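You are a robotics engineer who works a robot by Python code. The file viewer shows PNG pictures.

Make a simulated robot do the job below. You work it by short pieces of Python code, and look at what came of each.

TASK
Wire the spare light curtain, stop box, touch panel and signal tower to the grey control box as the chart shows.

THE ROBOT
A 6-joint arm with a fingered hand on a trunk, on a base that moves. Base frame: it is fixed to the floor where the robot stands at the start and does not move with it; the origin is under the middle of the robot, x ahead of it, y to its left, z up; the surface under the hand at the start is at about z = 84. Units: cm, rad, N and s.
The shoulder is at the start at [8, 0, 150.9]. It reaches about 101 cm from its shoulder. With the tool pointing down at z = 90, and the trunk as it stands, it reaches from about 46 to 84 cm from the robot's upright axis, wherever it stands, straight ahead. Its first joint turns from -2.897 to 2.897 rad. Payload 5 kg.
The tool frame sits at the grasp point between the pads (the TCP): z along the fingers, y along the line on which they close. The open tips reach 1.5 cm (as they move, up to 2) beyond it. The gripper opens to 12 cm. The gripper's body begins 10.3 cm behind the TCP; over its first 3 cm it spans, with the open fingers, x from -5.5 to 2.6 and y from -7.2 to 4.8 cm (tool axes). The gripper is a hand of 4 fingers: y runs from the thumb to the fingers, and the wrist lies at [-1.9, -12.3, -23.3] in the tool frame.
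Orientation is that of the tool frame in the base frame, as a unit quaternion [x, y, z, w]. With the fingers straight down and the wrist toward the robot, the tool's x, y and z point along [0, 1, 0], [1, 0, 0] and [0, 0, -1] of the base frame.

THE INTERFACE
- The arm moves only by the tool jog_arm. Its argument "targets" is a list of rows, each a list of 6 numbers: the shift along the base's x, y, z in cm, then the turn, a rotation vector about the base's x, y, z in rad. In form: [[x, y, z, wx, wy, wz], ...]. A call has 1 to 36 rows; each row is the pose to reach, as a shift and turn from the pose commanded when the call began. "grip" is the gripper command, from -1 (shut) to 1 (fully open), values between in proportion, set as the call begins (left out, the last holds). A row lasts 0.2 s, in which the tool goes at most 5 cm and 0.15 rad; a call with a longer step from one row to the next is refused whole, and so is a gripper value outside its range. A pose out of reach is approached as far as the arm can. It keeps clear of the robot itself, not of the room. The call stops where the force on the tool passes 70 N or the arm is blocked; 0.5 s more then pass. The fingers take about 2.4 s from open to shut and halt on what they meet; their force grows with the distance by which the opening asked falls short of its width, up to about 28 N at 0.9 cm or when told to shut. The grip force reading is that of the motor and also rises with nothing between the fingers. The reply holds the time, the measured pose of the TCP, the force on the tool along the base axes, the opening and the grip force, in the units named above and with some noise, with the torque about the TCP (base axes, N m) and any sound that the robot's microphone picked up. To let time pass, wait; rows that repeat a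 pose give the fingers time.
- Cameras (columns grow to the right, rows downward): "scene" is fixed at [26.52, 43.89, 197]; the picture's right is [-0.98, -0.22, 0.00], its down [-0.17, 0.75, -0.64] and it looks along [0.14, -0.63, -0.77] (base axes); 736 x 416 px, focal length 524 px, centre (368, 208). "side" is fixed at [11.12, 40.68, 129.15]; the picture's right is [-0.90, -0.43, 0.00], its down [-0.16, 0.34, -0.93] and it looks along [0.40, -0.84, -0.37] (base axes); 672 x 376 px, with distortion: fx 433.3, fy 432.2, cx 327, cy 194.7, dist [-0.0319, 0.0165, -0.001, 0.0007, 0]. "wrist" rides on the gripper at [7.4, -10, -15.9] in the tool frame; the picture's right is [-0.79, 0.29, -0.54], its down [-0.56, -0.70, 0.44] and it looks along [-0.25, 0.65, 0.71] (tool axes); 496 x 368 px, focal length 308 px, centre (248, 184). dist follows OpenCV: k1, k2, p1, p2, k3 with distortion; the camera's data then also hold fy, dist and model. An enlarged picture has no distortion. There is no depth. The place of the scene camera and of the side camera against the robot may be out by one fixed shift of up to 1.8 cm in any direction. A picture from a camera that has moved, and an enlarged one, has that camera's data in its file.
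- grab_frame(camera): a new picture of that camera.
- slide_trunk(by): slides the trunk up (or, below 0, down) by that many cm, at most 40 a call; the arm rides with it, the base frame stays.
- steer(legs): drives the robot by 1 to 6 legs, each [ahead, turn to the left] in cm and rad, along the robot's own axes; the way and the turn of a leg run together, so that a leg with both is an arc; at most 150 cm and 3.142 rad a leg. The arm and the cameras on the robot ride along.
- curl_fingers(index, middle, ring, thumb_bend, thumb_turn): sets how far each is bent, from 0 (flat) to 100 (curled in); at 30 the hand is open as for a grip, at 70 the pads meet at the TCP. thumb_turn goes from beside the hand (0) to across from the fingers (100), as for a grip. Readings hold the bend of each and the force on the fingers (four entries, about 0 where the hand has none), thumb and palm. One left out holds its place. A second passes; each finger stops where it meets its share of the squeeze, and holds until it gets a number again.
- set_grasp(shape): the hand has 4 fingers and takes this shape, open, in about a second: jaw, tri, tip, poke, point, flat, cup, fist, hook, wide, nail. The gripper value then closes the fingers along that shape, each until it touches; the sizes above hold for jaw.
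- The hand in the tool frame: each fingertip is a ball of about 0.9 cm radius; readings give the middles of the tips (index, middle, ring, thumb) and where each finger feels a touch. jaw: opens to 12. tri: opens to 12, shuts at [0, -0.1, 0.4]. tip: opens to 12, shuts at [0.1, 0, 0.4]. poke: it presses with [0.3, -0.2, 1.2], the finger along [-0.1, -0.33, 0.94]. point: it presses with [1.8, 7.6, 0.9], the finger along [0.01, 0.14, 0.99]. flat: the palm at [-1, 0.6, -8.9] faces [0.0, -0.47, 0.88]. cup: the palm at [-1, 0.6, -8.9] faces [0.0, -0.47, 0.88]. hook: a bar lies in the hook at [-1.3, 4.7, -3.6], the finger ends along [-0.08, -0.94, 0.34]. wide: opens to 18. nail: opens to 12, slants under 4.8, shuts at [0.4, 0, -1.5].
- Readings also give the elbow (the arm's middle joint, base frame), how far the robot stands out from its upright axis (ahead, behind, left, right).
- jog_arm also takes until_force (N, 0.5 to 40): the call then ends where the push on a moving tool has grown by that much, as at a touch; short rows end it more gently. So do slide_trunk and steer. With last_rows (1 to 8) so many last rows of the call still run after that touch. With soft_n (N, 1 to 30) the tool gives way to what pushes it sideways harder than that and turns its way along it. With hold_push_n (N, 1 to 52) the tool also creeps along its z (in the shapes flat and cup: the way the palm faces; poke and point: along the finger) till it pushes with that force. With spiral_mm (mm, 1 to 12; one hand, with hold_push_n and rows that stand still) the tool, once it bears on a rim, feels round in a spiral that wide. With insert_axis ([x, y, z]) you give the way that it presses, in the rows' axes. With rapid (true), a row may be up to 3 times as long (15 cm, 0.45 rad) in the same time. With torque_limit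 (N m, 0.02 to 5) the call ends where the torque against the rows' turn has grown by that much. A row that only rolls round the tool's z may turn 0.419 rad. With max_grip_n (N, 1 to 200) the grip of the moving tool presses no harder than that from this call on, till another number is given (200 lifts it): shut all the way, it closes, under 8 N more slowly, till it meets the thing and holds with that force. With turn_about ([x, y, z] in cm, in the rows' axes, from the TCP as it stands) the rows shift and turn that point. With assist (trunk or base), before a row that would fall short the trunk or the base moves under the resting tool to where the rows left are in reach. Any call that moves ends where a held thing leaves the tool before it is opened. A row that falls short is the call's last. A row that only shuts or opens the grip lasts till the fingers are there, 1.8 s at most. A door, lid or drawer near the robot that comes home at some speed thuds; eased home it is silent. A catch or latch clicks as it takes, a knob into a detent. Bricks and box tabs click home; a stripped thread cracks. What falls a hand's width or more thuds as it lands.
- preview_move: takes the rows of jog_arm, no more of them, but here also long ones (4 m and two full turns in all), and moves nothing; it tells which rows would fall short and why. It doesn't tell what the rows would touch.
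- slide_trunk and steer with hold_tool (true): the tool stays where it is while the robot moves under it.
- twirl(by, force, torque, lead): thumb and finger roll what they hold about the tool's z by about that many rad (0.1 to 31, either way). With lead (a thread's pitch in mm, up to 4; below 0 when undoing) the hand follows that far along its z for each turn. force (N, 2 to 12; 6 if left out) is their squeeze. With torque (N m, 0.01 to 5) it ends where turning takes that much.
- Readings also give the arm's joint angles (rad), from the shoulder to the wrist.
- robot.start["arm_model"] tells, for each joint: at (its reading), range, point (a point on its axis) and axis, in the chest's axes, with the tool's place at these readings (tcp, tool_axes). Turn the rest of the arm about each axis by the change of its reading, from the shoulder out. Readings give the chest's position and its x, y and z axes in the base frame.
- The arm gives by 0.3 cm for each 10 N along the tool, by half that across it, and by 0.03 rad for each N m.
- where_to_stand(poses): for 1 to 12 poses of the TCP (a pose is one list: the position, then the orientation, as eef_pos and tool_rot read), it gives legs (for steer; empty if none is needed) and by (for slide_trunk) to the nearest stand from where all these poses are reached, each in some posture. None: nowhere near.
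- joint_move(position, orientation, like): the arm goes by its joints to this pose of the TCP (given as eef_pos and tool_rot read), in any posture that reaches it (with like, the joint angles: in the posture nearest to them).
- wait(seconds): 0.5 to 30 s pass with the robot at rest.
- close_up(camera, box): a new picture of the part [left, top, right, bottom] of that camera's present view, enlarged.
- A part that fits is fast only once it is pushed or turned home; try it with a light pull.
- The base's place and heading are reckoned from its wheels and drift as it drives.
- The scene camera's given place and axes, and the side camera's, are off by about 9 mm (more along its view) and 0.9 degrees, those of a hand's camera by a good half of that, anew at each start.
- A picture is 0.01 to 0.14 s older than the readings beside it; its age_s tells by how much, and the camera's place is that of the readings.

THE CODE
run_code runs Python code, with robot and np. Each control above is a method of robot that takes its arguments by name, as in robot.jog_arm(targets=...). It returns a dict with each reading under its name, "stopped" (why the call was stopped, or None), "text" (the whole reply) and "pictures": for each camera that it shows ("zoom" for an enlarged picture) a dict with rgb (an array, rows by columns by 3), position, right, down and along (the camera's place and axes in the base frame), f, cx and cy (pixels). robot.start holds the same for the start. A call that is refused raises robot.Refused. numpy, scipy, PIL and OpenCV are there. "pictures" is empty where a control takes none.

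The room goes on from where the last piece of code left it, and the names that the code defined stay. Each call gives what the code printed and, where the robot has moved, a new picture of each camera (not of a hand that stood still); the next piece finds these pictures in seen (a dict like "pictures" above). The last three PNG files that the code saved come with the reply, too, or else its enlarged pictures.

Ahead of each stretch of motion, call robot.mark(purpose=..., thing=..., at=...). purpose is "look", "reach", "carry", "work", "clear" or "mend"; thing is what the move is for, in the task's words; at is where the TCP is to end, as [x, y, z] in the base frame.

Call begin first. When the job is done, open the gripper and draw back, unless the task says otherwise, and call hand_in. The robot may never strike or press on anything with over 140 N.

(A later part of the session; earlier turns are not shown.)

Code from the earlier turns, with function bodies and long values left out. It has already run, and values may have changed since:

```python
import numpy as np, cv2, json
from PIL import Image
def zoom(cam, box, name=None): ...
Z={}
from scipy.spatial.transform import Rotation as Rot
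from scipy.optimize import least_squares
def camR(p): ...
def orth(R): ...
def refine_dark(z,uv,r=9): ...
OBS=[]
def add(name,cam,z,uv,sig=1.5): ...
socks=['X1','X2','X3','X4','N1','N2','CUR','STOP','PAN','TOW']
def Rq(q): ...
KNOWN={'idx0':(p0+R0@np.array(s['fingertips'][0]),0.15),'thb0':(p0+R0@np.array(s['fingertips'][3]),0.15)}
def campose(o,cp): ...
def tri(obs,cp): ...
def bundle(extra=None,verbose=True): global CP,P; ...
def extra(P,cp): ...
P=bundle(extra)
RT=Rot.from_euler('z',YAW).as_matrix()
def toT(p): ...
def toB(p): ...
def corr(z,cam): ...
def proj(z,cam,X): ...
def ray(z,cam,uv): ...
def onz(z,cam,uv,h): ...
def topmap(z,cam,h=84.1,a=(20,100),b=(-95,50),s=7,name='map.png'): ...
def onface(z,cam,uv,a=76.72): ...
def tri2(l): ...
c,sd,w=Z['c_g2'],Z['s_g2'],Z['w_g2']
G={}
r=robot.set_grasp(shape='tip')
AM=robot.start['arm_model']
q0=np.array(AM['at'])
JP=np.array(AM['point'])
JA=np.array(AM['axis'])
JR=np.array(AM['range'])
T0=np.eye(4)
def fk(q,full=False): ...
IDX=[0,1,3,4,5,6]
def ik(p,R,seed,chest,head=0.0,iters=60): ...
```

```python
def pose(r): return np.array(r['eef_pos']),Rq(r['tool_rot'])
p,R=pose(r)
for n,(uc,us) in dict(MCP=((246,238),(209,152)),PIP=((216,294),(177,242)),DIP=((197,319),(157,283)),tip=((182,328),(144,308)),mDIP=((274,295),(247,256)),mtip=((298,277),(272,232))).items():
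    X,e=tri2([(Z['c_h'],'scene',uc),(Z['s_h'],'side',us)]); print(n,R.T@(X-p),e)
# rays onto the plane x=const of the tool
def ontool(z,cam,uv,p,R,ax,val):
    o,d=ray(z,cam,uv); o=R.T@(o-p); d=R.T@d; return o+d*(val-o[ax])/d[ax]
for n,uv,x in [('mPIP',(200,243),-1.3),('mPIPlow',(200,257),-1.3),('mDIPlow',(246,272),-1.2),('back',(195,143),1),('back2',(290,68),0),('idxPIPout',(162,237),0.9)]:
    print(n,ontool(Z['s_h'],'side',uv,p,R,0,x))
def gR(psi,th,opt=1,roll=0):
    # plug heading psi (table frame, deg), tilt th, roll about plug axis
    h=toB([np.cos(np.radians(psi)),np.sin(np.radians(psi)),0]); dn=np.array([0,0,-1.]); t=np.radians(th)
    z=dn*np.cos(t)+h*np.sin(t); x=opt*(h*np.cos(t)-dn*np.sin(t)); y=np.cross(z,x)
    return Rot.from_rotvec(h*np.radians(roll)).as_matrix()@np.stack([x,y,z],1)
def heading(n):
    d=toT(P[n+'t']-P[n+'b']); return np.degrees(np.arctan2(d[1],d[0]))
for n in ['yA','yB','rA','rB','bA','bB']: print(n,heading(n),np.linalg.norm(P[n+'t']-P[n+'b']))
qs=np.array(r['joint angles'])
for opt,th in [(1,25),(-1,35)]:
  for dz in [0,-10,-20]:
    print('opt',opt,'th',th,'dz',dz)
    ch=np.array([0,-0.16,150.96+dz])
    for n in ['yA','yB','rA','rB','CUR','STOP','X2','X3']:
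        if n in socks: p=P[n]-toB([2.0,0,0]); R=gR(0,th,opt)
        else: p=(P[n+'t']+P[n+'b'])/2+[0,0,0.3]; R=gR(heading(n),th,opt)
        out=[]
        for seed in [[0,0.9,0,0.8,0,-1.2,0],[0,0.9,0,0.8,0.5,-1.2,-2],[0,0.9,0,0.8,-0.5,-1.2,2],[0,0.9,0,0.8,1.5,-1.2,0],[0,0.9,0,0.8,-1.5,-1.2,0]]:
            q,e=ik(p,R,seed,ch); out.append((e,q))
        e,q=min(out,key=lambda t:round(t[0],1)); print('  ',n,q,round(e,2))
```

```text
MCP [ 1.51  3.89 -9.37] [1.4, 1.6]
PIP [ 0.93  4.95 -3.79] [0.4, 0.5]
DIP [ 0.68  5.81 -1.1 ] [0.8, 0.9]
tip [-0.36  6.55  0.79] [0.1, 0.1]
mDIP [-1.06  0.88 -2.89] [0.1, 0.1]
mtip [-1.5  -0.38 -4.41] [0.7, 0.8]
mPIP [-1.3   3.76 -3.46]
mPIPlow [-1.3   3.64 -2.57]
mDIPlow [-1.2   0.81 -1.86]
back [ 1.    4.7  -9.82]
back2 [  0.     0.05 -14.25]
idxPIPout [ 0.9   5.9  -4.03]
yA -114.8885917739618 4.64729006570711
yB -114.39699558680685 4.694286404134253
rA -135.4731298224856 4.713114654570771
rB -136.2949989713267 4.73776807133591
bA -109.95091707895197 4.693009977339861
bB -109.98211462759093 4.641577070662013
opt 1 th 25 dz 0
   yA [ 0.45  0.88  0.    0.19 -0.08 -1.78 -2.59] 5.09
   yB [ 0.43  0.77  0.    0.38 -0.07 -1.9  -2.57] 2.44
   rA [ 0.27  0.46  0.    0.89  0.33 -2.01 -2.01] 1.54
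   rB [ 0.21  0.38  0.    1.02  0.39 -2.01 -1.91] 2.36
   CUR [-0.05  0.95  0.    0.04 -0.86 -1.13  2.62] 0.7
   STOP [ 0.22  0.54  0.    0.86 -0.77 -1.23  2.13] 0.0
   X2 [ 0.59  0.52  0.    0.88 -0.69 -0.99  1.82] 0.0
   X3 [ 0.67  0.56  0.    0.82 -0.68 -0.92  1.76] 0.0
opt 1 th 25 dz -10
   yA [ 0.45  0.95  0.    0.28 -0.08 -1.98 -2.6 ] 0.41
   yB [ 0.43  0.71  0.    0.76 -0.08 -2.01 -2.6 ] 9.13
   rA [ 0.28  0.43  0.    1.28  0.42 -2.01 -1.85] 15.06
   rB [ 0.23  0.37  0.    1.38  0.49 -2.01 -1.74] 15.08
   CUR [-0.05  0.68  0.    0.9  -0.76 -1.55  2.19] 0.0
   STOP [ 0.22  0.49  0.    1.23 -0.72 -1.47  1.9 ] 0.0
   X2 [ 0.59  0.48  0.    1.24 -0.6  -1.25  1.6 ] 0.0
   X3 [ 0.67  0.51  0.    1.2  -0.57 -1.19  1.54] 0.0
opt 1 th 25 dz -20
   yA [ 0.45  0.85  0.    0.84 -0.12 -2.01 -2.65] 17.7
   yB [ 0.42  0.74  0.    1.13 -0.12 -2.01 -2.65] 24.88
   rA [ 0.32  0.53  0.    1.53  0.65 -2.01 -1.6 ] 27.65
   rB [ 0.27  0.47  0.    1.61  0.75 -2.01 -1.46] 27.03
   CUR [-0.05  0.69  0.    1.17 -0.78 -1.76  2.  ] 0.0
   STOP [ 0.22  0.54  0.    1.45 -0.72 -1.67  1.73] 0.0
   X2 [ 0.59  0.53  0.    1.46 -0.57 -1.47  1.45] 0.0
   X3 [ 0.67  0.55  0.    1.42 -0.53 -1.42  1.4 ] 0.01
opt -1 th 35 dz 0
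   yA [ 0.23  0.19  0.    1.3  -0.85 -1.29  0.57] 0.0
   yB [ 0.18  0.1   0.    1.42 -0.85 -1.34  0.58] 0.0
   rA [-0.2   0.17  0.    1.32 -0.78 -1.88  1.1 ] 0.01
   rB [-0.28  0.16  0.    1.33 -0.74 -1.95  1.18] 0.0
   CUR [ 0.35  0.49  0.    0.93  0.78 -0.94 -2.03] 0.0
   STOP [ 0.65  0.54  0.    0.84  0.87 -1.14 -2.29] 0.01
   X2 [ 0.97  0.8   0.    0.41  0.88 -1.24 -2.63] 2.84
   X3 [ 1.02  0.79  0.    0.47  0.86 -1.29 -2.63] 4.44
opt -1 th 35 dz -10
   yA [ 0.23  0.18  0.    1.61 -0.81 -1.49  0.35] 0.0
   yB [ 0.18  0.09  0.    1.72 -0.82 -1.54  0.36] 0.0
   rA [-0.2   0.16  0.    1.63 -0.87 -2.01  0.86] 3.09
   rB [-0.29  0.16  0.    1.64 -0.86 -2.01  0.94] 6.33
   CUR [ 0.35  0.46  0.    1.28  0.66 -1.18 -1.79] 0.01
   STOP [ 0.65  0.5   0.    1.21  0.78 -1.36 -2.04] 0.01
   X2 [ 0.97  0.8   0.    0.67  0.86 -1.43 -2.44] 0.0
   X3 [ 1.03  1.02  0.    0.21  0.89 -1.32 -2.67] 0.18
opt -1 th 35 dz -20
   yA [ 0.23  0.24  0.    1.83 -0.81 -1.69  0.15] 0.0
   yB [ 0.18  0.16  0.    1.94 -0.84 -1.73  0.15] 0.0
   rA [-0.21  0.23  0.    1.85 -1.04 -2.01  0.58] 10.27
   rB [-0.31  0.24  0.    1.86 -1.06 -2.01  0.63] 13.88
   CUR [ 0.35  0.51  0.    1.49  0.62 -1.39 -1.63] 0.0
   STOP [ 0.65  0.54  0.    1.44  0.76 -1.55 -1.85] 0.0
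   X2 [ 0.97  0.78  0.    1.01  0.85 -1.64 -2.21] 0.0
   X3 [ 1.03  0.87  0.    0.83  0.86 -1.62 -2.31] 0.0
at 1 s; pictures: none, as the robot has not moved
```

```python
def bestik(p,R,ch,head=0.0):
    out=[]
    for seed in [[0,0.6,0,0.8,0,-1.2,0],[0,0.6,0,0.8,0.3,-1.5,-2],[0,0.6,0,0.8,-0.5,-1.2,2],[0,0.6,0,0.8,1.5,-1.2,0],[0,0.6,0,0.8,-1.5,-1.2,0]]:
        q,e=ik(p,R,seed,ch,head); out.append((e,q))
    e,q=min(out,key=lambda t:round(t[0],1)); return q,e
for opt,th in [(1,12),(1,18)]:
  for dz in [3,0,-3,-6,-10]:
    print('opt',opt,'th',th,'dz',dz)
    ch=np.array([0,-0.16,150.96+dz])
    for n in ['yA','yB','rA','rB','CUR','STOP','X2','X3']:
        if n in socks: p=P[n]-toB([2.0,0,0]); R=gR(0,th,opt)
        else: p=(P[n+'t']+P[n+'b'])/2+[0,0,0.6]; R=gR(heading(n),th,opt)
        q,e=bestik(p,R,ch); print('  ',n,q,round(e,2))
```

```text
opt 1 th 12 dz 3
   yA [ 0.52  0.75  0.    0.43  0.04 -1.83 -2.75] 4.13
   yB [ 0.5   0.76  0.    0.36  0.05 -1.78 -2.73] 1.52
   rA [ 0.33  0.34  0.    1.07  0.4  -1.96 -2.14] 0.0
   rB [ 0.27  0.26  0.    1.18  0.44 -1.96 -2.05] 0.01
   CUR [-0.02  0.78  0.    0.46 -0.64 -1.38  2.24] 4.34
   STOP [ 0.23  0.82  0.    0.29 -0.74 -1.16  2.15] 0.47
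   X2 [ 0.58  0.86  0.    0.21 -0.79 -0.92  1.93] 0.19
   X3 [ 0.65  0.75  0.    0.45 -0.71 -0.96  1.75] 0.97
opt 1 th 12 dz 0
   yA [ 0.52  0.96  0.    0.03  0.04 -1.66 -2.75] 2.73
   yB [ 0.5   0.78  0.    0.38  0.05 -1.83 -2.73] 0.01
   rA [ 0.33  0.32  0.    1.19  0.42 -2.01 -2.1 ] 1.69
   rB [ 0.27  0.25  0.    1.29  0.46 -2.01 -2.  ] 1.53
   CUR [-0.02  1.01  0.    0.03 -0.68 -1.24  2.36] 3.15
   STOP [ 0.23  0.73  0.    0.57 -0.7  -1.31  2.02] 0.0
   X2 [ 0.58  0.71  0.    0.61 -0.69 -1.11  1.73] 0.01
   X3 [ 0.65  0.77  0.    0.49 -0.7  -1.02  1.71] 0.0
opt 1 th 12 dz -3
   yA [ 0.52  0.85  0.    0.36  0.04 -1.87 -2.74] 1.32
   yB [ 0.5   0.68  0.    0.67  0.05 -2.01 -2.72] 0.67
   rA [ 0.33  0.31  0.    1.3   0.44 -2.01 -2.05] 5.24
   rB [ 0.27  0.24  0.    1.39  0.49 -2.01 -1.95] 4.9
   CUR [-0.02  1.04  0.    0.03 -0.68 -1.28  2.35] 1.74
   STOP [ 0.23  0.68  0.    0.76 -0.68 -1.42  1.93] 0.01
   X2 [ 0.58  0.66  0.    0.79 -0.65 -1.21  1.64] 0.0
   X3 [ 0.65  0.7   0.    0.71 -0.65 -1.14  1.61] 0.0
opt 1 th 12 dz -6
   yA [ 0.52  0.87  0.    0.38  0.04 -1.93 -2.74] 0.01
   yB [ 0.5   0.64  0.    0.84  0.06 -2.01 -2.71] 5.76
   rA [ 0.33  0.31  0.    1.39  0.47 -2.01 -2.  ] 8.76
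   rB [ 0.27  0.24  0.    1.49  0.52 -2.01 -1.9 ] 8.28
   CUR [-0.02  1.01  0.    0.18 -0.68 -1.37  2.28] 0.23
   STOP [ 0.23  0.65  0.    0.9  -0.67 -1.5   1.86] 0.0
   X2 [ 0.58  0.64  0.    0.92 -0.63 -1.3   1.58] 0.0
   X3 [ 0.65  0.67  0.    0.85 -0.62 -1.23  1.53] 0.0
opt 1 th 12 dz -10
   yA [ 0.52  0.78  0.    0.7   0.05 -2.01 -2.73] 5.7
   yB [ 0.5   0.63  0.    1.    0.06 -2.01 -2.7 ] 11.83
   rA [ 0.34  0.33  0.    1.51  0.52 -2.01 -1.93] 13.49
   rB [ 0.28  0.26  0.    1.6   0.57 -2.01 -1.82] 12.85
   CUR [-0.02  0.87  0.    0.61 -0.66 -1.6   2.1 ] 0.0
   STOP [ 0.23  0.64  0.    1.03 -0.67 -1.6   1.78] 0.0
   X2 [ 0.58  0.63  0.    1.05 -0.61 -1.4   1.5 ] 0.0
   X3 [ 0.65  0.66  0.    1.   -0.6  -1.34  1.46] 0.01
opt 1 th 18 dz 3
   yA [ 0.49  0.75  0.    0.44 -0.02 -1.86 -2.67] 5.07
   yB [ 0.46  0.73  0.    0.41 -0.01 -1.84 -2.66] 2.44
   rA [ 0.3   0.41  0.    0.94  0.36 -1.96 -2.09] 0.0
   rB [ 0.24  0.33  0.    1.06  0.41 -1.97 -2.  ] 0.0
   CUR [-0.03  0.95  0.    0.03 -0.75 -1.15  2.49] 3.48
   STOP [ 0.22  0.69  0.    0.52 -0.76 -1.17  2.17] 0.0
   X2 [ 0.58  0.67  0.    0.56 -0.74 -0.96  1.87] 0.0
   X3 [ 0.66  0.74  0.    0.42 -0.77 -0.86  1.87] 0.0
opt 1 th 18 dz 0
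   yA [ 0.49  0.82  0.    0.33 -0.02 -1.85 -2.67] 3.83
   yB [ 0.46  0.94  0.    0.03 -0.01 -1.66 -2.65] 0.85
   rA [ 0.3   0.38  0.    1.08  0.38 -2.01 -2.05] 2.15
   rB [ 0.24  0.3   0.    1.19  0.43 -2.01 -1.95] 2.35
   CUR [-0.03  0.79  0.    0.46 -0.71 -1.35  2.32] 1.74
   STOP [ 0.22  0.62  0.    0.74 -0.73 -1.29  2.05] 0.0
   X2 [ 0.58  0.61  0.    0.77 -0.68 -1.07  1.76] 0.0
   X3 [ 0.66  0.65  0.    0.69 -0.68 -0.99  1.72] 0.0
opt 1 th 18 dz -3
   yA [ 0.49  0.8   0.    0.45 -0.02 -1.94 -2.67] 2.12
   yB [ 0.46  0.75  0.    0.51 -0.01 -1.97 -2.66] 0.0
   rA [ 0.3   0.36  0.    1.19  0.4  -2.01 -2.  ] 5.95
   rB [ 0.24  0.29  0.    1.3   0.45 -2.01 -1.91] 5.94
   CUR [-0.03  0.96  0.    0.16 -0.75 -1.27  2.41] 0.28
   STOP [ 0.22  0.59  0.    0.89 -0.71 -1.38  1.97] 0.01
   X2 [ 0.58  0.58  0.    0.91 -0.65 -1.16  1.68] 0.0
   X3 [ 0.66  0.61  0.    0.85 -0.63 -1.09  1.63] 0.0
opt 1 th 18 dz -6
   yA [ 0.49  1.03  0.    0.03 -0.02 -1.76 -2.67] 0.8
   yB [ 0.46  0.69  0.    0.73 -0.01 -2.01 -2.66] 4.6
   rA [ 0.3   0.36  0.    1.3   0.43 -2.01 -1.96] 9.67
   rB [ 0.25  0.3   0.    1.39  0.48 -2.01 -1.86] 9.49
   CUR [-0.03  0.81  0.    0.56 -0.71 -1.46  2.24] 0.0
   STOP [ 0.22  0.57  0.    1.01 -0.7  -1.46  1.91] 0.0
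   X2 [ 0.58  0.56  0.    1.03 -0.62 -1.24  1.61] 0.0
   X3 [ 0.66  0.59  0.    0.97 -0.61 -1.18  1.56] 0.0
opt 1 th 18 dz -10
   yA [ 0.49  0.84  0.    0.55 -0.02 -2.01 -2.67] 3.73
   yB [ 0.46  0.66  0.    0.91 -0.01 -2.01 -2.66] 11.09
   rA [ 0.31  0.37  0.    1.42  0.48 -2.01 -1.89] 14.61
   rB [ 0.25  0.31  0.    1.51  0.54 -2.01 -1.78] 14.24
   CUR [-0.03  0.77  0.    0.78 -0.71 -1.59  2.13] 0.0
   STOP [ 0.22  0.57  0.    1.14 -0.69 -1.55  1.83] 0.0
   X2 [ 0.58  0.56  0.    1.15 -0.6  -1.34  1.54] 0.0
   X3 [ 0.66  0.59  0.    1.1  -0.58 -1.28  1.49] 0.0
at 1 s; pictures: none, as the robot has not moved
```

```python
for opt,th in [(-1,40)]:
  for dz in [3,0,-4,-8,-12]:
    print('opt',opt,'th',th,'dz',dz)
    ch=np.array([0,-0.16,150.96+dz])
    for n in ['yA','yB','rA','rB','CUR','STOP','X2','X3']:
        if n in socks: p=P[n]-toB([2.0,0,0]); R=gR(0,th,opt)
        else: p=(P[n+'t']+P[n+'b'])/2+[0,0,0.6]; R=gR(heading(n),th,opt)
        q,e=bestik(p,R,ch); print('  ',n,q,round(e,2))
Z['w_h']=zoom('wrist',[230,110,390,260],'a.png')
Z['c_h2']=zoom('scene',[470,85,550,140],'b.png')
Z['s_h2']=zoom('side',[465,70,545,140],'c.png')
```

```text
opt -1 th 40 dz 3
   yA [ 0.2   0.25  0.    1.1  -0.94 -1.27  0.67] 0.0
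   yB [ 0.15  0.15  0.    1.24 -0.93 -1.33  0.67] 0.0
   rA [-0.2   0.25  0.    1.1  -0.78 -1.85  1.15] 0.0
   rB [-0.29  0.24  0.    1.11 -0.73 -1.91  1.22] 0.0
   CUR [ 0.35  0.48  0.    0.83  0.9  -0.8  -2.23] 0.0
   STOP [ 0.66  0.54  0.    0.72  0.98 -1.02 -2.49] 0.0
   X2 [ 0.98  0.75  0.    0.41  0.95 -1.18 -2.76] 3.87
   X3 [ 1.04  0.76  0.    0.43  0.92 -1.22 -2.76] 5.64
opt -1 th 40 dz 0
   yA [ 0.2   0.22  0.    1.23 -0.92 -1.33  0.58] 0.01
   yB [ 0.15  0.13  0.    1.35 -0.92 -1.38  0.59] 0.0
   rA [-0.2   0.22  0.    1.23 -0.8  -1.92  1.07] 0.0
   rB [-0.29  0.22  0.    1.24 -0.76 -1.99  1.15] 0.0
   CUR [ 0.35  0.44  0.    0.98  0.82 -0.88 -2.11] 0.0
   STOP [ 0.66  0.49  0.    0.9   0.92 -1.09 -2.37] 0.0
   X2 [ 0.98  0.77  0.    0.44  0.95 -1.22 -2.72] 2.21
   X3 [ 1.04  0.77  0.    0.46  0.93 -1.26 -2.73] 3.99
opt -1 th 40 dz -4
   yA [ 0.2   0.2   0.    1.38 -0.9  -1.41  0.48] 0.01
   yB [ 0.15  0.12  0.    1.49 -0.9  -1.46  0.49] 0.0
   rA [-0.2   0.2   0.    1.37 -0.84 -2.    0.98] 0.0
   rB [-0.29  0.2   0.    1.38 -0.8  -2.01  1.05] 2.77
   CUR [ 0.35  0.42  0.    1.14  0.75 -0.97 -1.99] 0.0
   STOP [ 0.66  0.46  0.    1.07  0.87 -1.18 -2.25] 0.0
   X2 [ 0.99  0.92  0.    0.21  1.   -1.2  -2.81] 0.19
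   X3 [ 1.04  0.85  0.    0.39  0.94 -1.29 -2.73] 2.27
opt -1 th 40 dz -8
   yA [ 0.2   0.2   0.    1.5  -0.89 -1.48  0.39] 0.0
   yB [ 0.15  0.11  0.    1.61 -0.9  -1.53  0.4 ] 0.0
   rA [-0.2   0.2   0.    1.5  -0.88 -2.01  0.87] 2.98
   rB [-0.29  0.2   0.    1.51 -0.86 -2.01  0.95] 6.15
   CUR [ 0.35  0.41  0.    1.27  0.7  -1.06 -1.89] 0.0
   STOP [ 0.66  0.45  0.    1.2   0.83 -1.26 -2.15] 0.0
   X2 [ 0.99  0.76  0.    0.65  0.93 -1.36 -2.56] 0.0
   X3 [ 1.04  1.01  0.    0.14  0.98 -1.25 -2.81] 0.36
opt -1 th 40 dz -12
   yA [ 0.2   0.21  0.    1.61 -0.88 -1.55  0.3 ] 0.0
   yB [ 0.15  0.12  0.    1.71 -0.9  -1.6   0.31] 0.0
   rA [-0.21  0.21  0.    1.61 -0.94 -2.01  0.77] 5.96
   rB [-0.3   0.21  0.    1.62 -0.93 -2.01  0.83] 9.35
   CUR [ 0.35  0.42  0.    1.38  0.67 -1.15 -1.81] 0.0
   STOP [ 0.66  0.45  0.    1.32  0.81 -1.34 -2.07] 0.0
   X2 [ 0.99  0.73  0.    0.84  0.91 -1.46 -2.44] 0.0
   X3 [ 1.04  0.85  0.    0.6   0.92 -1.43 -2.57] 0.01
at 1 s; pictures: a.png, b.png, c.png
```

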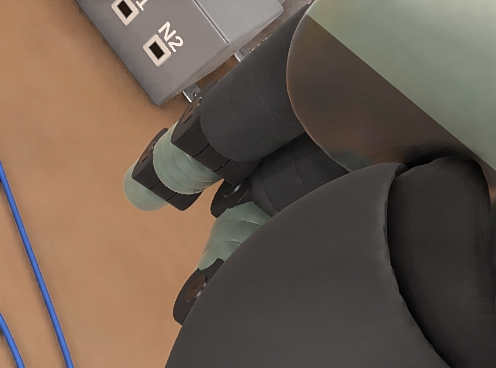

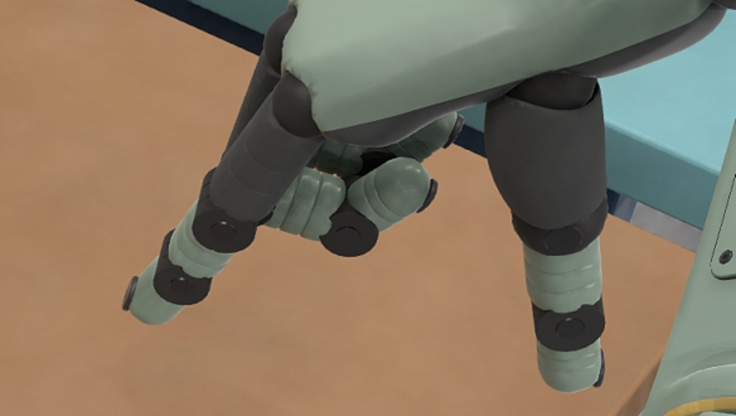

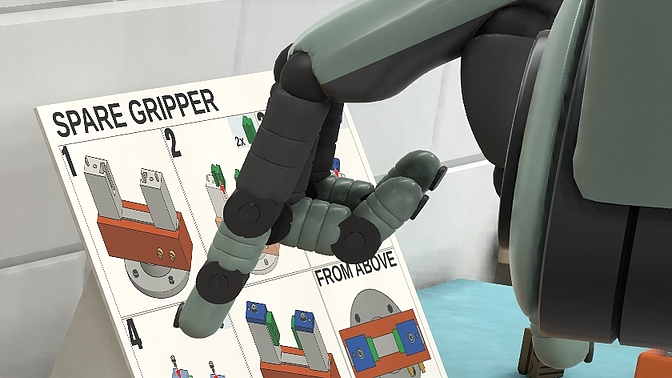

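```python
from scipy.spatial.transform import Slerp
from scipy.interpolate import CubicSpline, PchipInterpolator
ST={'r':r,'cmd':pose(r)}
LOG=[]
def brief(r):
    p,R=pose(r)
    print('t',r['time'],'stop',r['stopped'],'| T',toT(p),'F(T)',toT(r['force']),'M(T)',toT(r['moment']),'w',r['gripper_width'],'gf',r['grasp_force'])
    print('   tips',r['fingertips'][0],r['fingertips'][3],'ff',r['finger forces'],'q',r['joint angles'],'chest z',r['chest position'][2], 'sound',r.get('sound'))
def path(keys,vp=4.0,vr=0.125,nmin=3,ease=True):
    p0,R0=ST['cmd']; ps=np.array([p0]+[k[0] for k in keys]); Rs=Rot.from_matrix([R0]+[k[1] for k in keys])
    d=[max(np.linalg.norm(ps[i+1]-ps[i])/vp,(Rs[i+1]*Rs[i].inv()).magnitude()/vr,0.3) for i in range(len(keys))]
    t=np.r_[0,np.cumsum(d)]
    fp=PchipInterpolator(t,ps@RT); fr=Slerp(t,Rs)
    tt=np.linspace(0,t[-1],600); pp=fp(tt)@RT.T; rr=fr(tt)
    ds=np.maximum(np.linalg.norm(np.diff(pp,axis=0),axis=1)/vp,(rr[1:]*rr[:-1].inv()).magnitude()/vr)+1e-9
    s=np.r_[0,np.cumsum(ds)]; L=s[-1]
    n=max(int(np.ceil(L))+(2 if ease else 0),nmin)
    w=np.ones(n)
    if ease and n>=4: w[0]=w[-1]=0.35; w[1]=w[-2]=0.75
    ti=np.interp(np.cumsum(w)/w.sum()*L,s,tt); ti=np.clip(ti,0,t[-1])
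    return [(fp(x)@RT.T,fr(x).as_matrix()) for x in ti]
def rows_of(ps):
    p0,R0=ST['cmd']
    return [list(map(float,np.r_[p-p0,Rot.from_matrix(R@R0.T).as_rotvec()])) for p,R in ps]
def check(ps,dz=0,show=False):
    r=ST['r']; q=np.array(r['joint angles']); ch=np.array(r['chest position'])+[0,0,dz]; hd=r['robot x, y, heading'][2]; worst=0; Q=[]
    for p,R in ps:
        q,e=ik(p,R,q,ch,hd); worst=max(worst,e); Q.append(q)
        if show: print(toT(p),q,round(e,2))
    Q=np.array(Q); print('rows',len(ps),'ik worst',round(worst,2),'q end',Q[-1],'min',Q.min(0),'max',Q.max(0))
    return worst
def gw(w): return float(np.clip(w/6-1,-1,1))
def run(ps,**kw):
    r=robot.jog_arm(targets=rows_of(ps),**kw); ST['r']=r; LOG.append(r)
    ST['cmd']=ps[-1] if (r['stopped'] is None and 'hold_push_n' not in kw and 'soft_n' not in kw) else pose(r)
    brief(r); return r
def trunk(by,**kw):
    r=robot.slide_trunk(by=by,**kw); ST['r']=r; LOG.append(r); ST['cmd']=pose(r); brief(r); return r
TH=40; ZT=83.85
def hvec(psi): return toB([np.cos(np.radians(psi)),np.sin(np.radians(psi)),0])
psi=heading('yA'); h=hvec(psi); Rg=gR(psi,TH,-1)
ball=P['yAt']-2.65*h; ball[2]=ZT+0.9
pg=ball-Rg@np.array([0,0,0.5])
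robot.mark(purpose='reach',thing='yellow lead',at=pg.tolist())
trunk(-12)
ps=path([(pg+[0,0,3.5],Rg)])
w=check(ps,show=True)
pv=robot.preview_move(targets=rows_of(ps)); print(pv['text'])
if w<0.3:
    r=run(ps,grip=gw(2.6)); print(r['text'])
```

```text
t 2.9 stop None | T [ 36.13 -47.35  98.24] F(T) [ 0.29  0.57 -0.2 ] M(T) [ 0.   -0.01  0.02] w 11.59 gf 0.1
   tips [-0.05, 6.41, 0.51] [-0.08, -6.94, 0.09] ff [0.1, 0.1, 0.1, 0.0, 0.1, 0.0] q [1.682, 0.672, 0.0, 1.377, 0.723, -2.012, -1.349] chest z 138.71 sound None
[ 36.71 -46.19  97.99] [ 1.66  0.63  0.    1.45  0.71 -2.   -1.31] 0.0
[ 37.96 -43.72  97.44] [ 1.62  0.55  0.    1.59  0.69 -1.97 -1.24] 0.0
[ 39.62 -40.43  96.71] [ 1.56  0.45  0.    1.75  0.63 -1.92 -1.16] 0.0
[ 41.28 -37.14  95.98] [ 1.48  0.36  0.    1.88  0.55 -1.86 -1.08] 0.0
[ 42.95 -33.85  95.26] [ 1.39  0.27  0.    1.99  0.45 -1.79 -1.  ] 0.0
[ 44.61 -30.55  94.53] [ 1.28  0.2   0.    2.07  0.33 -1.72 -0.91] 0.0
[ 46.27 -27.26  93.8 ] [ 1.15  0.13  0.    2.12  0.19 -1.64 -0.8 ] 0.0
[ 47.94 -23.97  93.07] [ 1.    0.08  0.    2.15  0.03 -1.57 -0.67] 0.01
[ 49.6  -20.67  92.34] [ 0.85  0.05  0.    2.15 -0.14 -1.52 -0.52] 0.01
[ 51.26 -17.38  91.62] [ 0.69  0.05  0.    2.11 -0.32 -1.49 -0.37] 0.01
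[ 52.93 -14.09  90.89] [ 0.54  0.06  0.    2.05 -0.49 -1.5  -0.21] 0.01
[ 54.59 -10.8   90.16] [ 0.41  0.1   0.    1.96 -0.64 -1.53 -0.06] 0.01
[56.25 -7.5  89.43] [ 0.3   0.15  0.    1.84 -0.77 -1.57  0.08] 0.01
[57.5  -5.03 88.89] [ 0.23  0.21  0.    1.73 -0.85 -1.61  0.18] 0.0
[58.08 -3.88 88.63] [ 0.2   0.23  0.    1.68 -0.89 -1.62  0.23] 0.0
rows 15 ik worst 0.01 q end [ 0.2   0.23  0.    1.68 -0.89 -1.62  0.23] min [ 0.2   0.05  0.    1.45 -0.89 -2.   -1.31] max [ 1.66  0.63  0.    2.15  0.71 -1.49  0.23]
every row is in reach
fingertips at the last pose, as now bent (base frame): [[55.3, -32.3, 88.3], [53.0, -25.1, 93.7], [52.0, -25.5, 95.7], [46.7, -22.0, 88.5]]
t 6.4 stop None | T [57.96 -4.08 88.69] F(T) [-0.14 -0.17  0.7 ] M(T) [-0.02  0.01  0.01] w 2.57 gf 0.0
   tips [0.13, 2.21, 0.44] [0.01, -2.29, 0.31] ff [0.0, 0.0, 0.1, 0.0, 0.0, 0.0] q [0.197, 0.227, 0.0, 1.684, -0.888, -1.62, 0.229] chest z 138.7 sound None
time: 6.4
eef_pos: [51.29, -27.31, 88.69]
tool_rot: [0.88, 0.329, -0.321, 0.121]
force: [-0.2, -0.1, 0.7]
moment: [-0.01, 0.02, 0.01]
gripper_width: 2.57
grasp_force: 0.0
shape: tip
bend: [60.0, 93.0, 95.0, 61.0, 100.0]
finger forces: [0.0, 0.0, 0.1, 0.0, 0.0, 0.0]
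fingertips: [[0.13, 2.21, 0.44], [-1.17, -0.41, -5.66], [-3.27, -1.0, -6.45], [0.01, -2.29, 0.31]]
joint angles: [0.197, 0.227, 0.0, 1.684, -0.888, -1.62, 0.229]
elbow: [20.67, -2.4, 100.15]
joints allow a turn about the tool's z of: [1.047, -1.571]
trunk travel left (down, up): [-66.8, 17.2]
robot x, y, heading: [0.18, 0.12, 0.0]
stands out: [60.8, 29.6, 33.8, 33.8]
chest position: [0.0, -0.05, 138.7]
chest axes: [[1.0, 0.0, -0.0001], [0.0, 1.0, 0.0002], [0.0001, -0.0002, 1.0]]
at 6 s; pictures: scene, wrist, side
```

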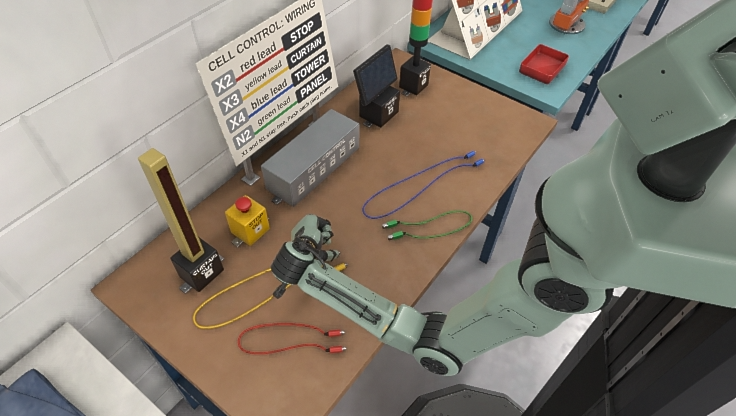

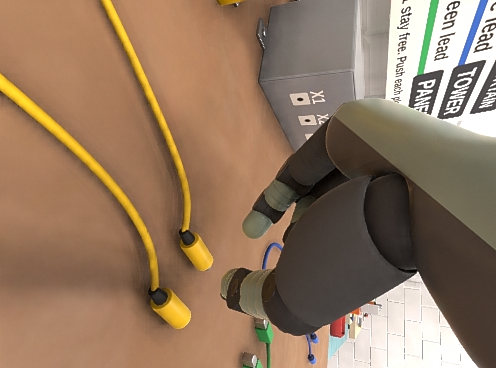

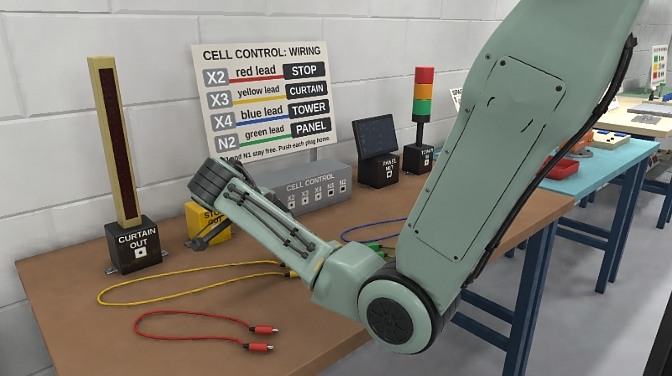

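```python
def mark_pts(z,cam,pts,name=None,lines=()):
    im=z['rgb'].copy()
    for X in pts:
        u=proj(z,cam,X)[0]-0.5; cv2.drawMarker(im,(int(round(u[0])),int(round(u[1]))),(0,255,255),cv2.MARKER_CROSS,9,1)
    for L in lines:
        u=((proj(z,cam,L)-0.5)*16).astype(np.int32); cv2.polylines(im,[u],False,(0,255,255),1,cv2.LINE_AA,4)
    if name: Image.fromarray(im).save(name)
    return im
def circ(c,ax,rad,n=40):
    ax=ax/np.linalg.norm(ax); e1=np.cross(ax,[0.1,0.2,1.]); e1/=np.linalg.norm(e1); e2=np.cross(ax,e1); t=np.linspace(0,2*np.pi,n)
    return c+rad*(np.outer(np.cos(t),e1)+np.outer(np.sin(t),e2))
def plug_lines(tip,h):
    return [circ(tip-0.95*h,h,0.75),circ(tip-3.75*h,h,0.75),circ(tip-4.7*h,h,0.3),np.array([tip,tip-0.95*h])]
def tip_lines(r,z,cam):
    p,R=pose(r); o,_=corr(z,cam)
    return [circ(p+R@np.array(r['fingertips'][i]),p+R@np.array(r['fingertips'][i])-o,0.9) for i in (0,3)]
Z['w1_pl']=zoom('wrist',[125,200,300,330])
L=plug_lines(P['yAt'],hvec(heading('yA')))+plug_lines(P['yBt'],hvec(heading('yB')))+tip_lines(r,Z['w1_pl'],'wrist')
im=mark_pts(Z['w1_pl'],'wrist',[],None,L); Image.fromarray(im).resize((992,736),Image.LANCZOS).save('a.png')
Z['w1_box']=zoom('wrist',[250,60,360,142]); mark_pts(Z['w1_box'],'wrist',[P['X1'],P['X2'],P['bTFL']],'b.png')
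Z['w1_g']=zoom('wrist',[220,286,330,368]); mark_pts(Z['w1_g'],'wrist',[P['gAb'],P['gBb'],P['bAb'],P['bBb']],'c.png')
```

```text
at 6 s; pictures: a.png, b.png, c.png
```

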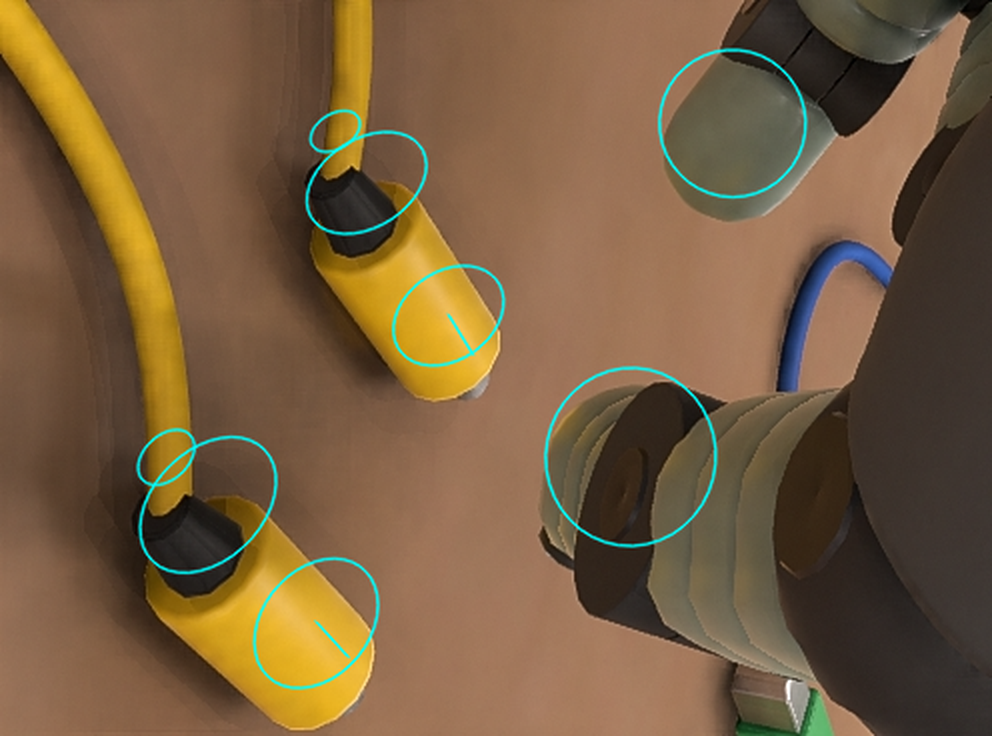

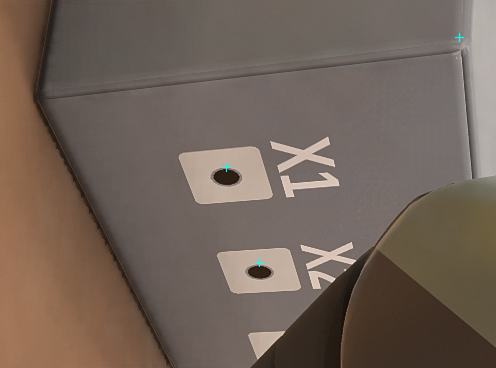

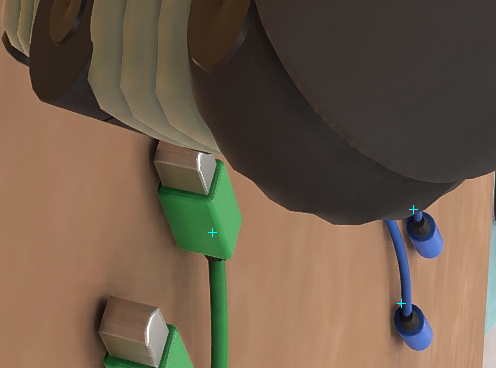

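```python
def cmask(rgb,col):
    hsv=cv2.cvtColor(rgb,cv2.COLOR_RGB2HSV).astype(int); H,S_,V=hsv[...,0],hsv[...,1],hsv[...,2]
    if col=='y': m=(H>=17)&(H<=34)&(S_>165)&(V>70)
    if col=='r': m=((H<=6)|(H>=172))&(S_>135)&(V>70)
    if col=='b': m=(H>=100)&(H<=122)&(S_>90)&(V>60)
    if col=='g': m=(H>=52)&(H<=80)&(S_>105)&(V>45)
    return m.astype(np.uint8)
ANG=np.linspace(0,2*np.pi,48,endpoint=False); UU=np.stack([np.cos(ANG),np.sin(ANG)],1)
def blob(z,col,uv,k=3):
    m=cmask(z['rgb'],col)
    m=cv2.morphologyEx(m,cv2.MORPH_OPEN,cv2.getStructuringElement(cv2.MORPH_ELLIPSE,(k,k)))
    n,lab,st,cen=cv2.connectedComponentsWithStats(m)
    ys,xs=np.nonzero(m); i=np.argmin((xs-uv[0])**2+(ys-uv[1])**2); l=lab[ys[i],xs[i]]
    ys,xs=np.nonzero(lab==l); pts=np.stack([xs+0.5,ys+0.5],1)
    return (pts@UU.T).max(0)+0.4, pts
RAD,LEN=0.75,2.8
def cyl(c,h,rad=None,ln=None):
    rad=rad or RAD; ln=ln or LEN
    return np.r_[circ(c+h*ln/2,h,rad),circ(c-h*ln/2,h,rad)]
def fitview(z,cam,col,c,h,free=False):
    sup,pts=blob(z,col,proj(z,cam,c)[0]); o,Rc=corr(z,cam)
    def f(x):
        cc=c+Rc[:,0]*x[0]+Rc[:,1]*x[1]
        return (proj(z,cam,cyl(cc,h,*(x[2:] if free else ())))@UU.T).max(0)-sup
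    s=least_squares(f,[0,0]+([RAD,LEN] if free else []),loss='soft_l1')
    cc=c+Rc[:,0]*s.x[0]+Rc[:,1]*s.x[1]
    return proj(z,cam,cc)[0],s.x,np.sqrt(np.mean(s.fun**2))
views={'yA':['s_grn','c_yg','w_yel','w1_pl'],'yB':['s_grn','c_yg','w_yel','w1_pl'],'rA':['s_red','c_red'],'rB':['s_red','c_red'],'bA':['s_blu','c_blu'],'bB':['s_blu','c_blu']}
cn={'s':'side','c':'scene','w':'wrist'}
for n,vs in views.items():
    h=hvec(heading(n)); c=P[n+'t']-2.35*h
    for v in vs:
        uv,x,e=fitview(Z[v],cn[v[0]],n[0],c,h,True); print(n,v,uv,x,round(e,2))
        add(n+'c',cn[v[0]],Z[v],uv,1.0)
for n,uv in dict(X1=(226,177),X2=(259,272)).items():
    u2=refine_dark(Z['w1_box'],uv,r=22); print(n,u2); add(n,'wrist',Z['w1_box'],u2,1.0)
add('bTFL','wrist',Z['w1_box'],(464,49),4)
add('bAb','wrist',Z['w1_g'],(419,221),3); add('bBb','wrist',Z['w1_g'],(405,313),3)
p,R=pose(r); KNOWN['idx1']=(p+R@np.array(r['fingertips'][0]),0.12); add('idx1','wrist',Z['w1_pl'],(733/2,150/2),1.5)
def extra(P,cp):
    r=[]
    zs=[P[n][2] for n in socks]
    r+=[(z-np.mean(zs))/0.02 for z in zs]
    zs=[P[n+'c'][2] for n in views]
    r+=[(z-np.mean(zs))/0.02 for z in zs]
    return np.array(r)
P=bundle(extra)
for n in socks+[n+'c' for n in views]: print(n,toT(P[n]))
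```

```text
yA s_grn [ 93.68 222.78] [0.09 0.02 0.66 2.78] 0.55
yA c_yg [164.65 278.22] [0.09 0.03 0.67 2.76] 0.62
yA w_yel [326.01 114.12] [ 0.82 -1.63  1.69  4.31] 28.68
yA w1_pl [204.04 146.79] [-0.01  0.53  0.7   2.65] 1.0
yB s_grn [120.45 277.91] [0.07 0.01 0.66 2.77] 0.6
yB c_yg [207.96 347.92] [0.07 0.   0.67 2.8 ] 0.59
yB w_yel [157.27  96.15] [ 0.38 -1.04  1.    4.55] 21.55
yB w1_pl [132.04 308.02] [-0.01  0.55  0.71  2.62] 1.32
rA s_red [297.04 148.14] [ 0.07 -0.    0.68  2.77] 0.4
rA c_red [386.72 170.12] [ 0.05 -0.01  0.67  2.78] 0.54
rB s_red [264.14 249.53] [0.05 0.03 0.68 2.77] 0.36
rB c_red [395.69 267.65] [0.04 0.   0.67 2.79] 0.46
bA s_blu [321.15 145.57] [ 0.11 -0.05  0.67  2.53] 1.18
bA c_blu [241.48 269.18] [ 0.05 -0.01  0.68  2.59] 0.68
bB s_blu [381.8  178.48] [ 0.1  -0.03  0.68  2.55] 1.12
bB c_blu [293.72 316.19] [ 0.05 -0.03  0.68  2.61] 0.73
X1 (np.float64(226.50920245398774), np.float64(177.17791411042944))
X2 (np.float64(259.5801687763713), np.float64(272.2679324894515))
scene [-2.49 -0.57 -0.6 ] [-1.35  1.17 -1.59]
side [-1.62 -2.17 -0.7 ] [-0.1   1.03 -0.42]
wrist [-0.1   0.03 -0.13] [ 0.22 -0.28 -0.95]
res X1 wrist [ 3.4  -2.11]
res yAt side [1.05 3.5 ]
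res yBt side [1.36 4.25]
res gAb side [1.4  3.04]
res gBb side [1.69 3.7 ]
res yAt wrist [ 4.03 -2.23]
res yBt wrist [ 5.33 -2.73]
res yAc side [-2.25 -3.89]
res yAc wrist [-24.87  20.62]
res yBc side [-0.86 -4.5 ]
res yBc wrist [-5.42  1.87]
cost 189.17734094323094 91
X1 [ 76.35 -13.74  87.69]
X2 [ 76.37 -18.23  87.68]
X3 [ 76.36 -22.74  87.69]
X4 [ 76.37 -27.24  87.69]
N1 [ 76.38 -31.77  87.69]
N2 [ 76.41 -36.29  87.7 ]
CUR [76.39 19.93 87.69]
STOP [76.39  2.99 87.69]
PAN [ 76.38 -56.11  87.69]
TOW [ 76.39 -75.26  87.69]
yAc [57.25 -3.6  85.01]
yBc [53.64 -2.11 85.01]
rAc [43.38 12.42 85.01]
rBc [40.62 15.29 85.01]
bAc [ 47.74 -57.73  85.01]
bBc [ 44.04 -56.52  85.01]
at 6 s; pictures: none, as the robot has not moved
```

```python
pw=np.array(Z['w_yel']['position'])
OBS[:]=[o for o in OBS if not (o['name'] in('yAc','yBc') and o['cam']=='wrist' and np.allclose(o['pos'],pw))]
RAD,LEN=0.68,2.78
P=bundle(extra)
for n in socks+[n+'c' for n in views]: print(n,toT(P[n]))
L=[]
def plug_lines(c,h): return [circ(c+1.39*h,h,0.68),circ(c-1.39*h,h,0.68),circ(c-2.4*h,h,0.3),np.array([c+1.39*h,c+2.3*h])]
L=plug_lines(P['yAc'],hvec(heading('yA')))+plug_lines(P['yBc'],hvec(heading('yB')))+tip_lines(r,Z['w1_pl'],'wrist')
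im=mark_pts(Z['w1_pl'],'wrist',[],None,L); Image.fromarray(im).resize((992,736),Image.LANCZOS).save('a.png')
Z['c1_h']=zoom('scene',[265,205,388,305]); mark_pts(Z['c1_h'],'scene',[],'b.png',tip_lines(r,Z['c1_h'],'scene'))
```

```text
scene [-0.34 -0.27 -0.32] [-1.09  0.36 -1.26]
side [-0.44 -1.27 -0.38] [0.49 0.53 0.09]
wrist [ 0.04 -0.15 -0.04] [ 0.01 -0.25 -0.16]
cost 9.896523765321211 89
X1 [ 76.53 -14.13  87.88]
X2 [ 76.53 -18.62  87.87]
X3 [ 76.54 -23.1   87.88]
X4 [ 76.55 -27.59  87.88]
N1 [ 76.55 -32.1   87.88]
N2 [ 76.57 -36.59  87.88]
CUR [76.49 19.51 87.88]
STOP [76.52  2.57 87.88]
PAN [ 76.58 -56.31  87.88]
TOW [ 76.61 -75.32  87.88]
yAc [57.48 -4.23 84.68]
yBc [53.77 -2.64 84.69]
rAc [43.5  11.85 84.69]
rBc [40.69 14.72 84.69]
bAc [ 48.08 -58.15  84.69]
bBc [ 44.36 -56.9   84.69]
at 6 s; pictures: a.png, b.png
```

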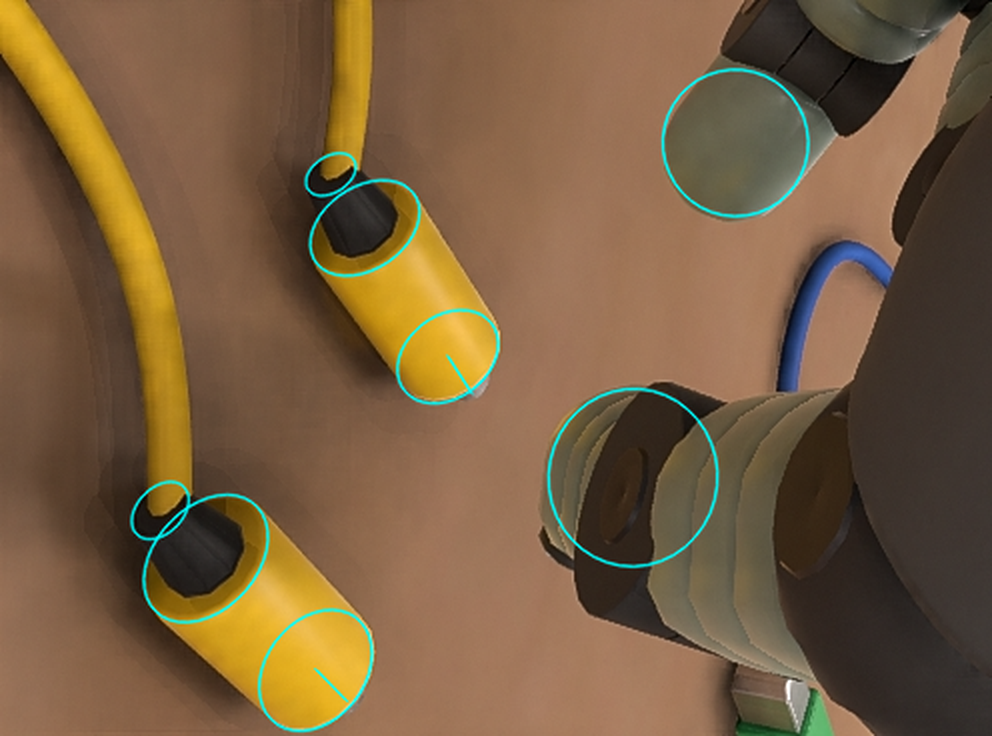

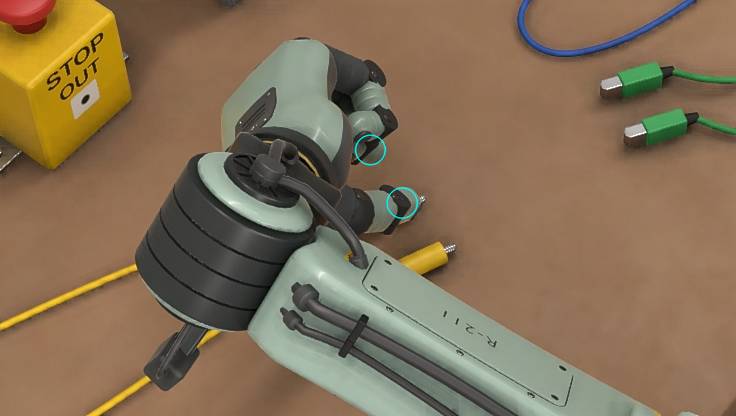

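```python
ZT=84.0
def grasp_pose(c,psi,back=0.35,roll=2.0,dz=0.0):
    h=hvec(psi); R=gR(psi,TH,-1,roll); ball=c-back*h; ball[2]=ZT+0.9+dz
    return ball-R@np.array([0.07,-0.04,0.38]),R
pg,Rg=grasp_pose(P['yAc'],heading('yA'))
print(toT(pg))
ST['cmd']=pose(ST['r'])
robot.mark(purpose='reach',thing='yellow lead',at=pg.tolist())
ps=[(pg+[0,0,d],Rg) for d in (2.8,2.0,1.3,0.8,0.45,0.2,0.05,-0.1)]
r=run(ps,grip=gw(2.2),until_force=2.0); print(r['text'])
Z['w']=zoom('wrist',[170,190,330,320]); mark_pts(Z['w'],'wrist',[],'a.png',plug_lines(P['yAc'],hvec(heading('yA')))+tip_lines(r,Z['w'],'wrist'))
p,R=pose(r)
for i in (0,3): print(toT(p+R@np.array(r['fingertips'][i])))
```

```text
[57.74 -3.75 85.24]
t 8.6 stop stopped in row 7: the force on the tool changed by as much as was asked; the commanded pose now lies on the row's line, as far along as the tool got | T [57.65 -3.75 85.58] F(T) [-0.4   0.15  0.9 ] M(T) [0.   0.02 0.01] w 2.28 gf 0.2
   tips [0.1, 1.97, 0.59] [-0.16, -2.03, 0.25] ff [0.0, 0.0, 0.0, 0.1, 1.0, 0.1] q [0.183, 0.199, 0.0, 1.62, -0.904, -1.555, 0.323] chest z 138.7 sound None
time: 8.6
eef_pos: [51.14, -26.88, 85.58]
tool_rot: [0.882, 0.326, -0.315, 0.132]
force: [-0.3, 0.3, 0.9]
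moment: [0.01, 0.02, 0.01]
gripper_width: 2.28
grasp_force: 0.2
shape: tip
bend: [62.0, 93.0, 95.0, 63.0, 100.0]
finger forces: [0.0, 0.0, 0.0, 0.1, 1.0, 0.1]
fingertips: [[0.1, 1.97, 0.59], [-1.17, -0.41, -5.66], [-3.32, -0.83, -6.5], [-0.16, -2.03, 0.25]]
touch: [-, -, -, [0.41, -2.56, 1.56]]
joint angles: [0.183, 0.199, 0.0, 1.62, -0.904, -1.555, 0.323]
elbow: [19.31, -2.09, 99.68]
joints allow a turn about the tool's z of: [1.222, -1.92]
trunk travel left (down, up): [-66.8, 17.2]
robot x, y, heading: [0.18, 0.12, 0.0]
stands out: [60.6, 29.6, 33.8, 33.8]
chest position: [-0.03, -0.03, 138.7]
chest axes: [[1.0, 0.0, 0.0002], [0.0, 1.0, 0.0], [-0.0002, 0.0, 1.0]]
stopped in row 7: the force on the tool changed by as much as was asked; the commanded pose now lies on the row's line, as far along as the tool got
[59.33 -4.85 85.12]
[55.69 -3.15 85.44]
at 9 s; pictures: scene, wrist, side, a.png
```

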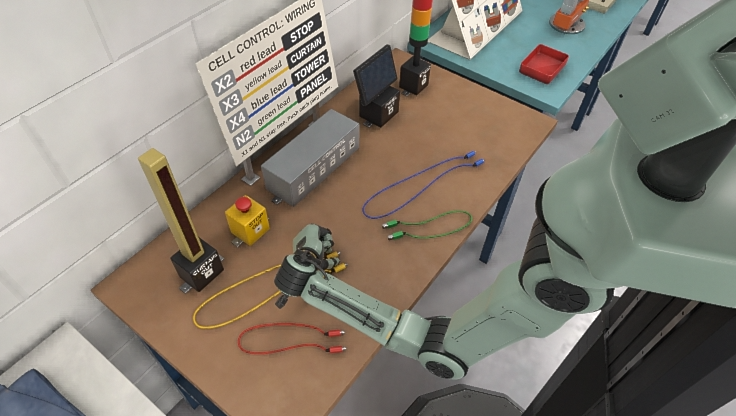

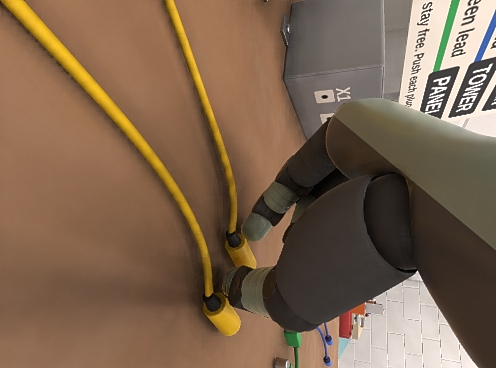

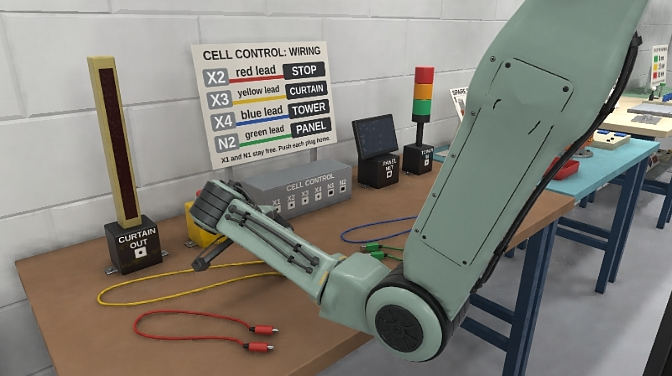

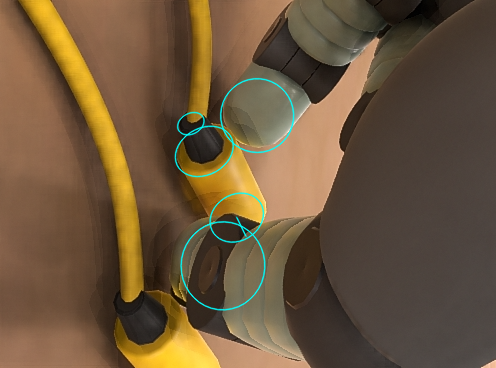

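```python
p,R=ST['cmd']
ps=[(p+[0,0,-0.08],R)]*3
r=run(ps,grip=-1); print(r['text'])
Z['w']=zoom('wrist',[170,190,330,320]); mark_pts(Z['w'],'wrist',[],'a.png',plug_lines(P['yAc'],hvec(heading('yA')))+tip_lines(r,Z['w'],'wrist'))
p,R=pose(r)
for i in (0,3): print(toT(p+R@np.array(r['fingertips'][i])))
print(r['touch'] if 'touch' in r else r.keys())
zoom('scene',[300,235,370,285],'b.png');
```

```text
t 10.1 stop None | T [57.77 -3.61 85.43] F(T) [0.11 0.49 3.2 ] M(T) [-0.02 -0.02 -0.01] w 0.69 gf 28.1
   tips [0.27, 1.35, 0.47] [-0.14, -1.1, 0.29] ff [25.3, 0.0, 0.0, 0.0, 23.4, 0.0] q [0.182, 0.201, 0.0, 1.614, -0.908, -1.553, 0.326] chest z 138.7 sound None
time: 10.1
eef_pos: [51.3, -26.8, 85.43]
tool_rot: [0.881, 0.325, -0.315, 0.134]
force: [0.3, 0.4, 3.2]
mean force: [0.09, -0.75, 3.27]
moment: [-0.03, -0.01, -0.01]
gripper_width: 0.69
grasp_force: 28.1
shape: tip
bend: [66.0, 97.0, 98.0, 68.0, 100.0]
finger forces: [25.3, 0.0, 0.0, 0.0, 23.4, 0.0]
fingertips: [[0.27, 1.35, 0.47], [-1.09, -0.45, -6.16], [-3.28, -0.82, -7.11], [-0.14, -1.1, 0.29]]
touch: [[0.27, 0.87, 0.67], -, -, [0.17, -0.47, 0.52]]
joint angles: [0.182, 0.201, 0.0, 1.614, -0.908, -1.553, 0.326]
elbow: [19.75, -2.19, 99.65]
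joints allow a turn about the tool's z of: [1.222, -1.92]
trunk travel left (down, up): [-66.8, 17.2]
robot x, y, heading: [0.18, 0.12, 0.0]
stands out: [60.7, 29.6, 33.8, 33.8]
chest position: [-0.04, -0.02, 138.7]
chest axes: [[1.0, 0.0, 0.0002], [0.0, 1.0, -0.0001], [-0.0002, 0.0001, 1.0]]
[58.97 -4.27 84.94]
[56.65 -3.42 85.26]
[[0.27, 0.87, 0.67], None, None, [0.17, -0.47, 0.52]]
at 10 s; pictures: scene, wrist, side, a.png, b.png
```

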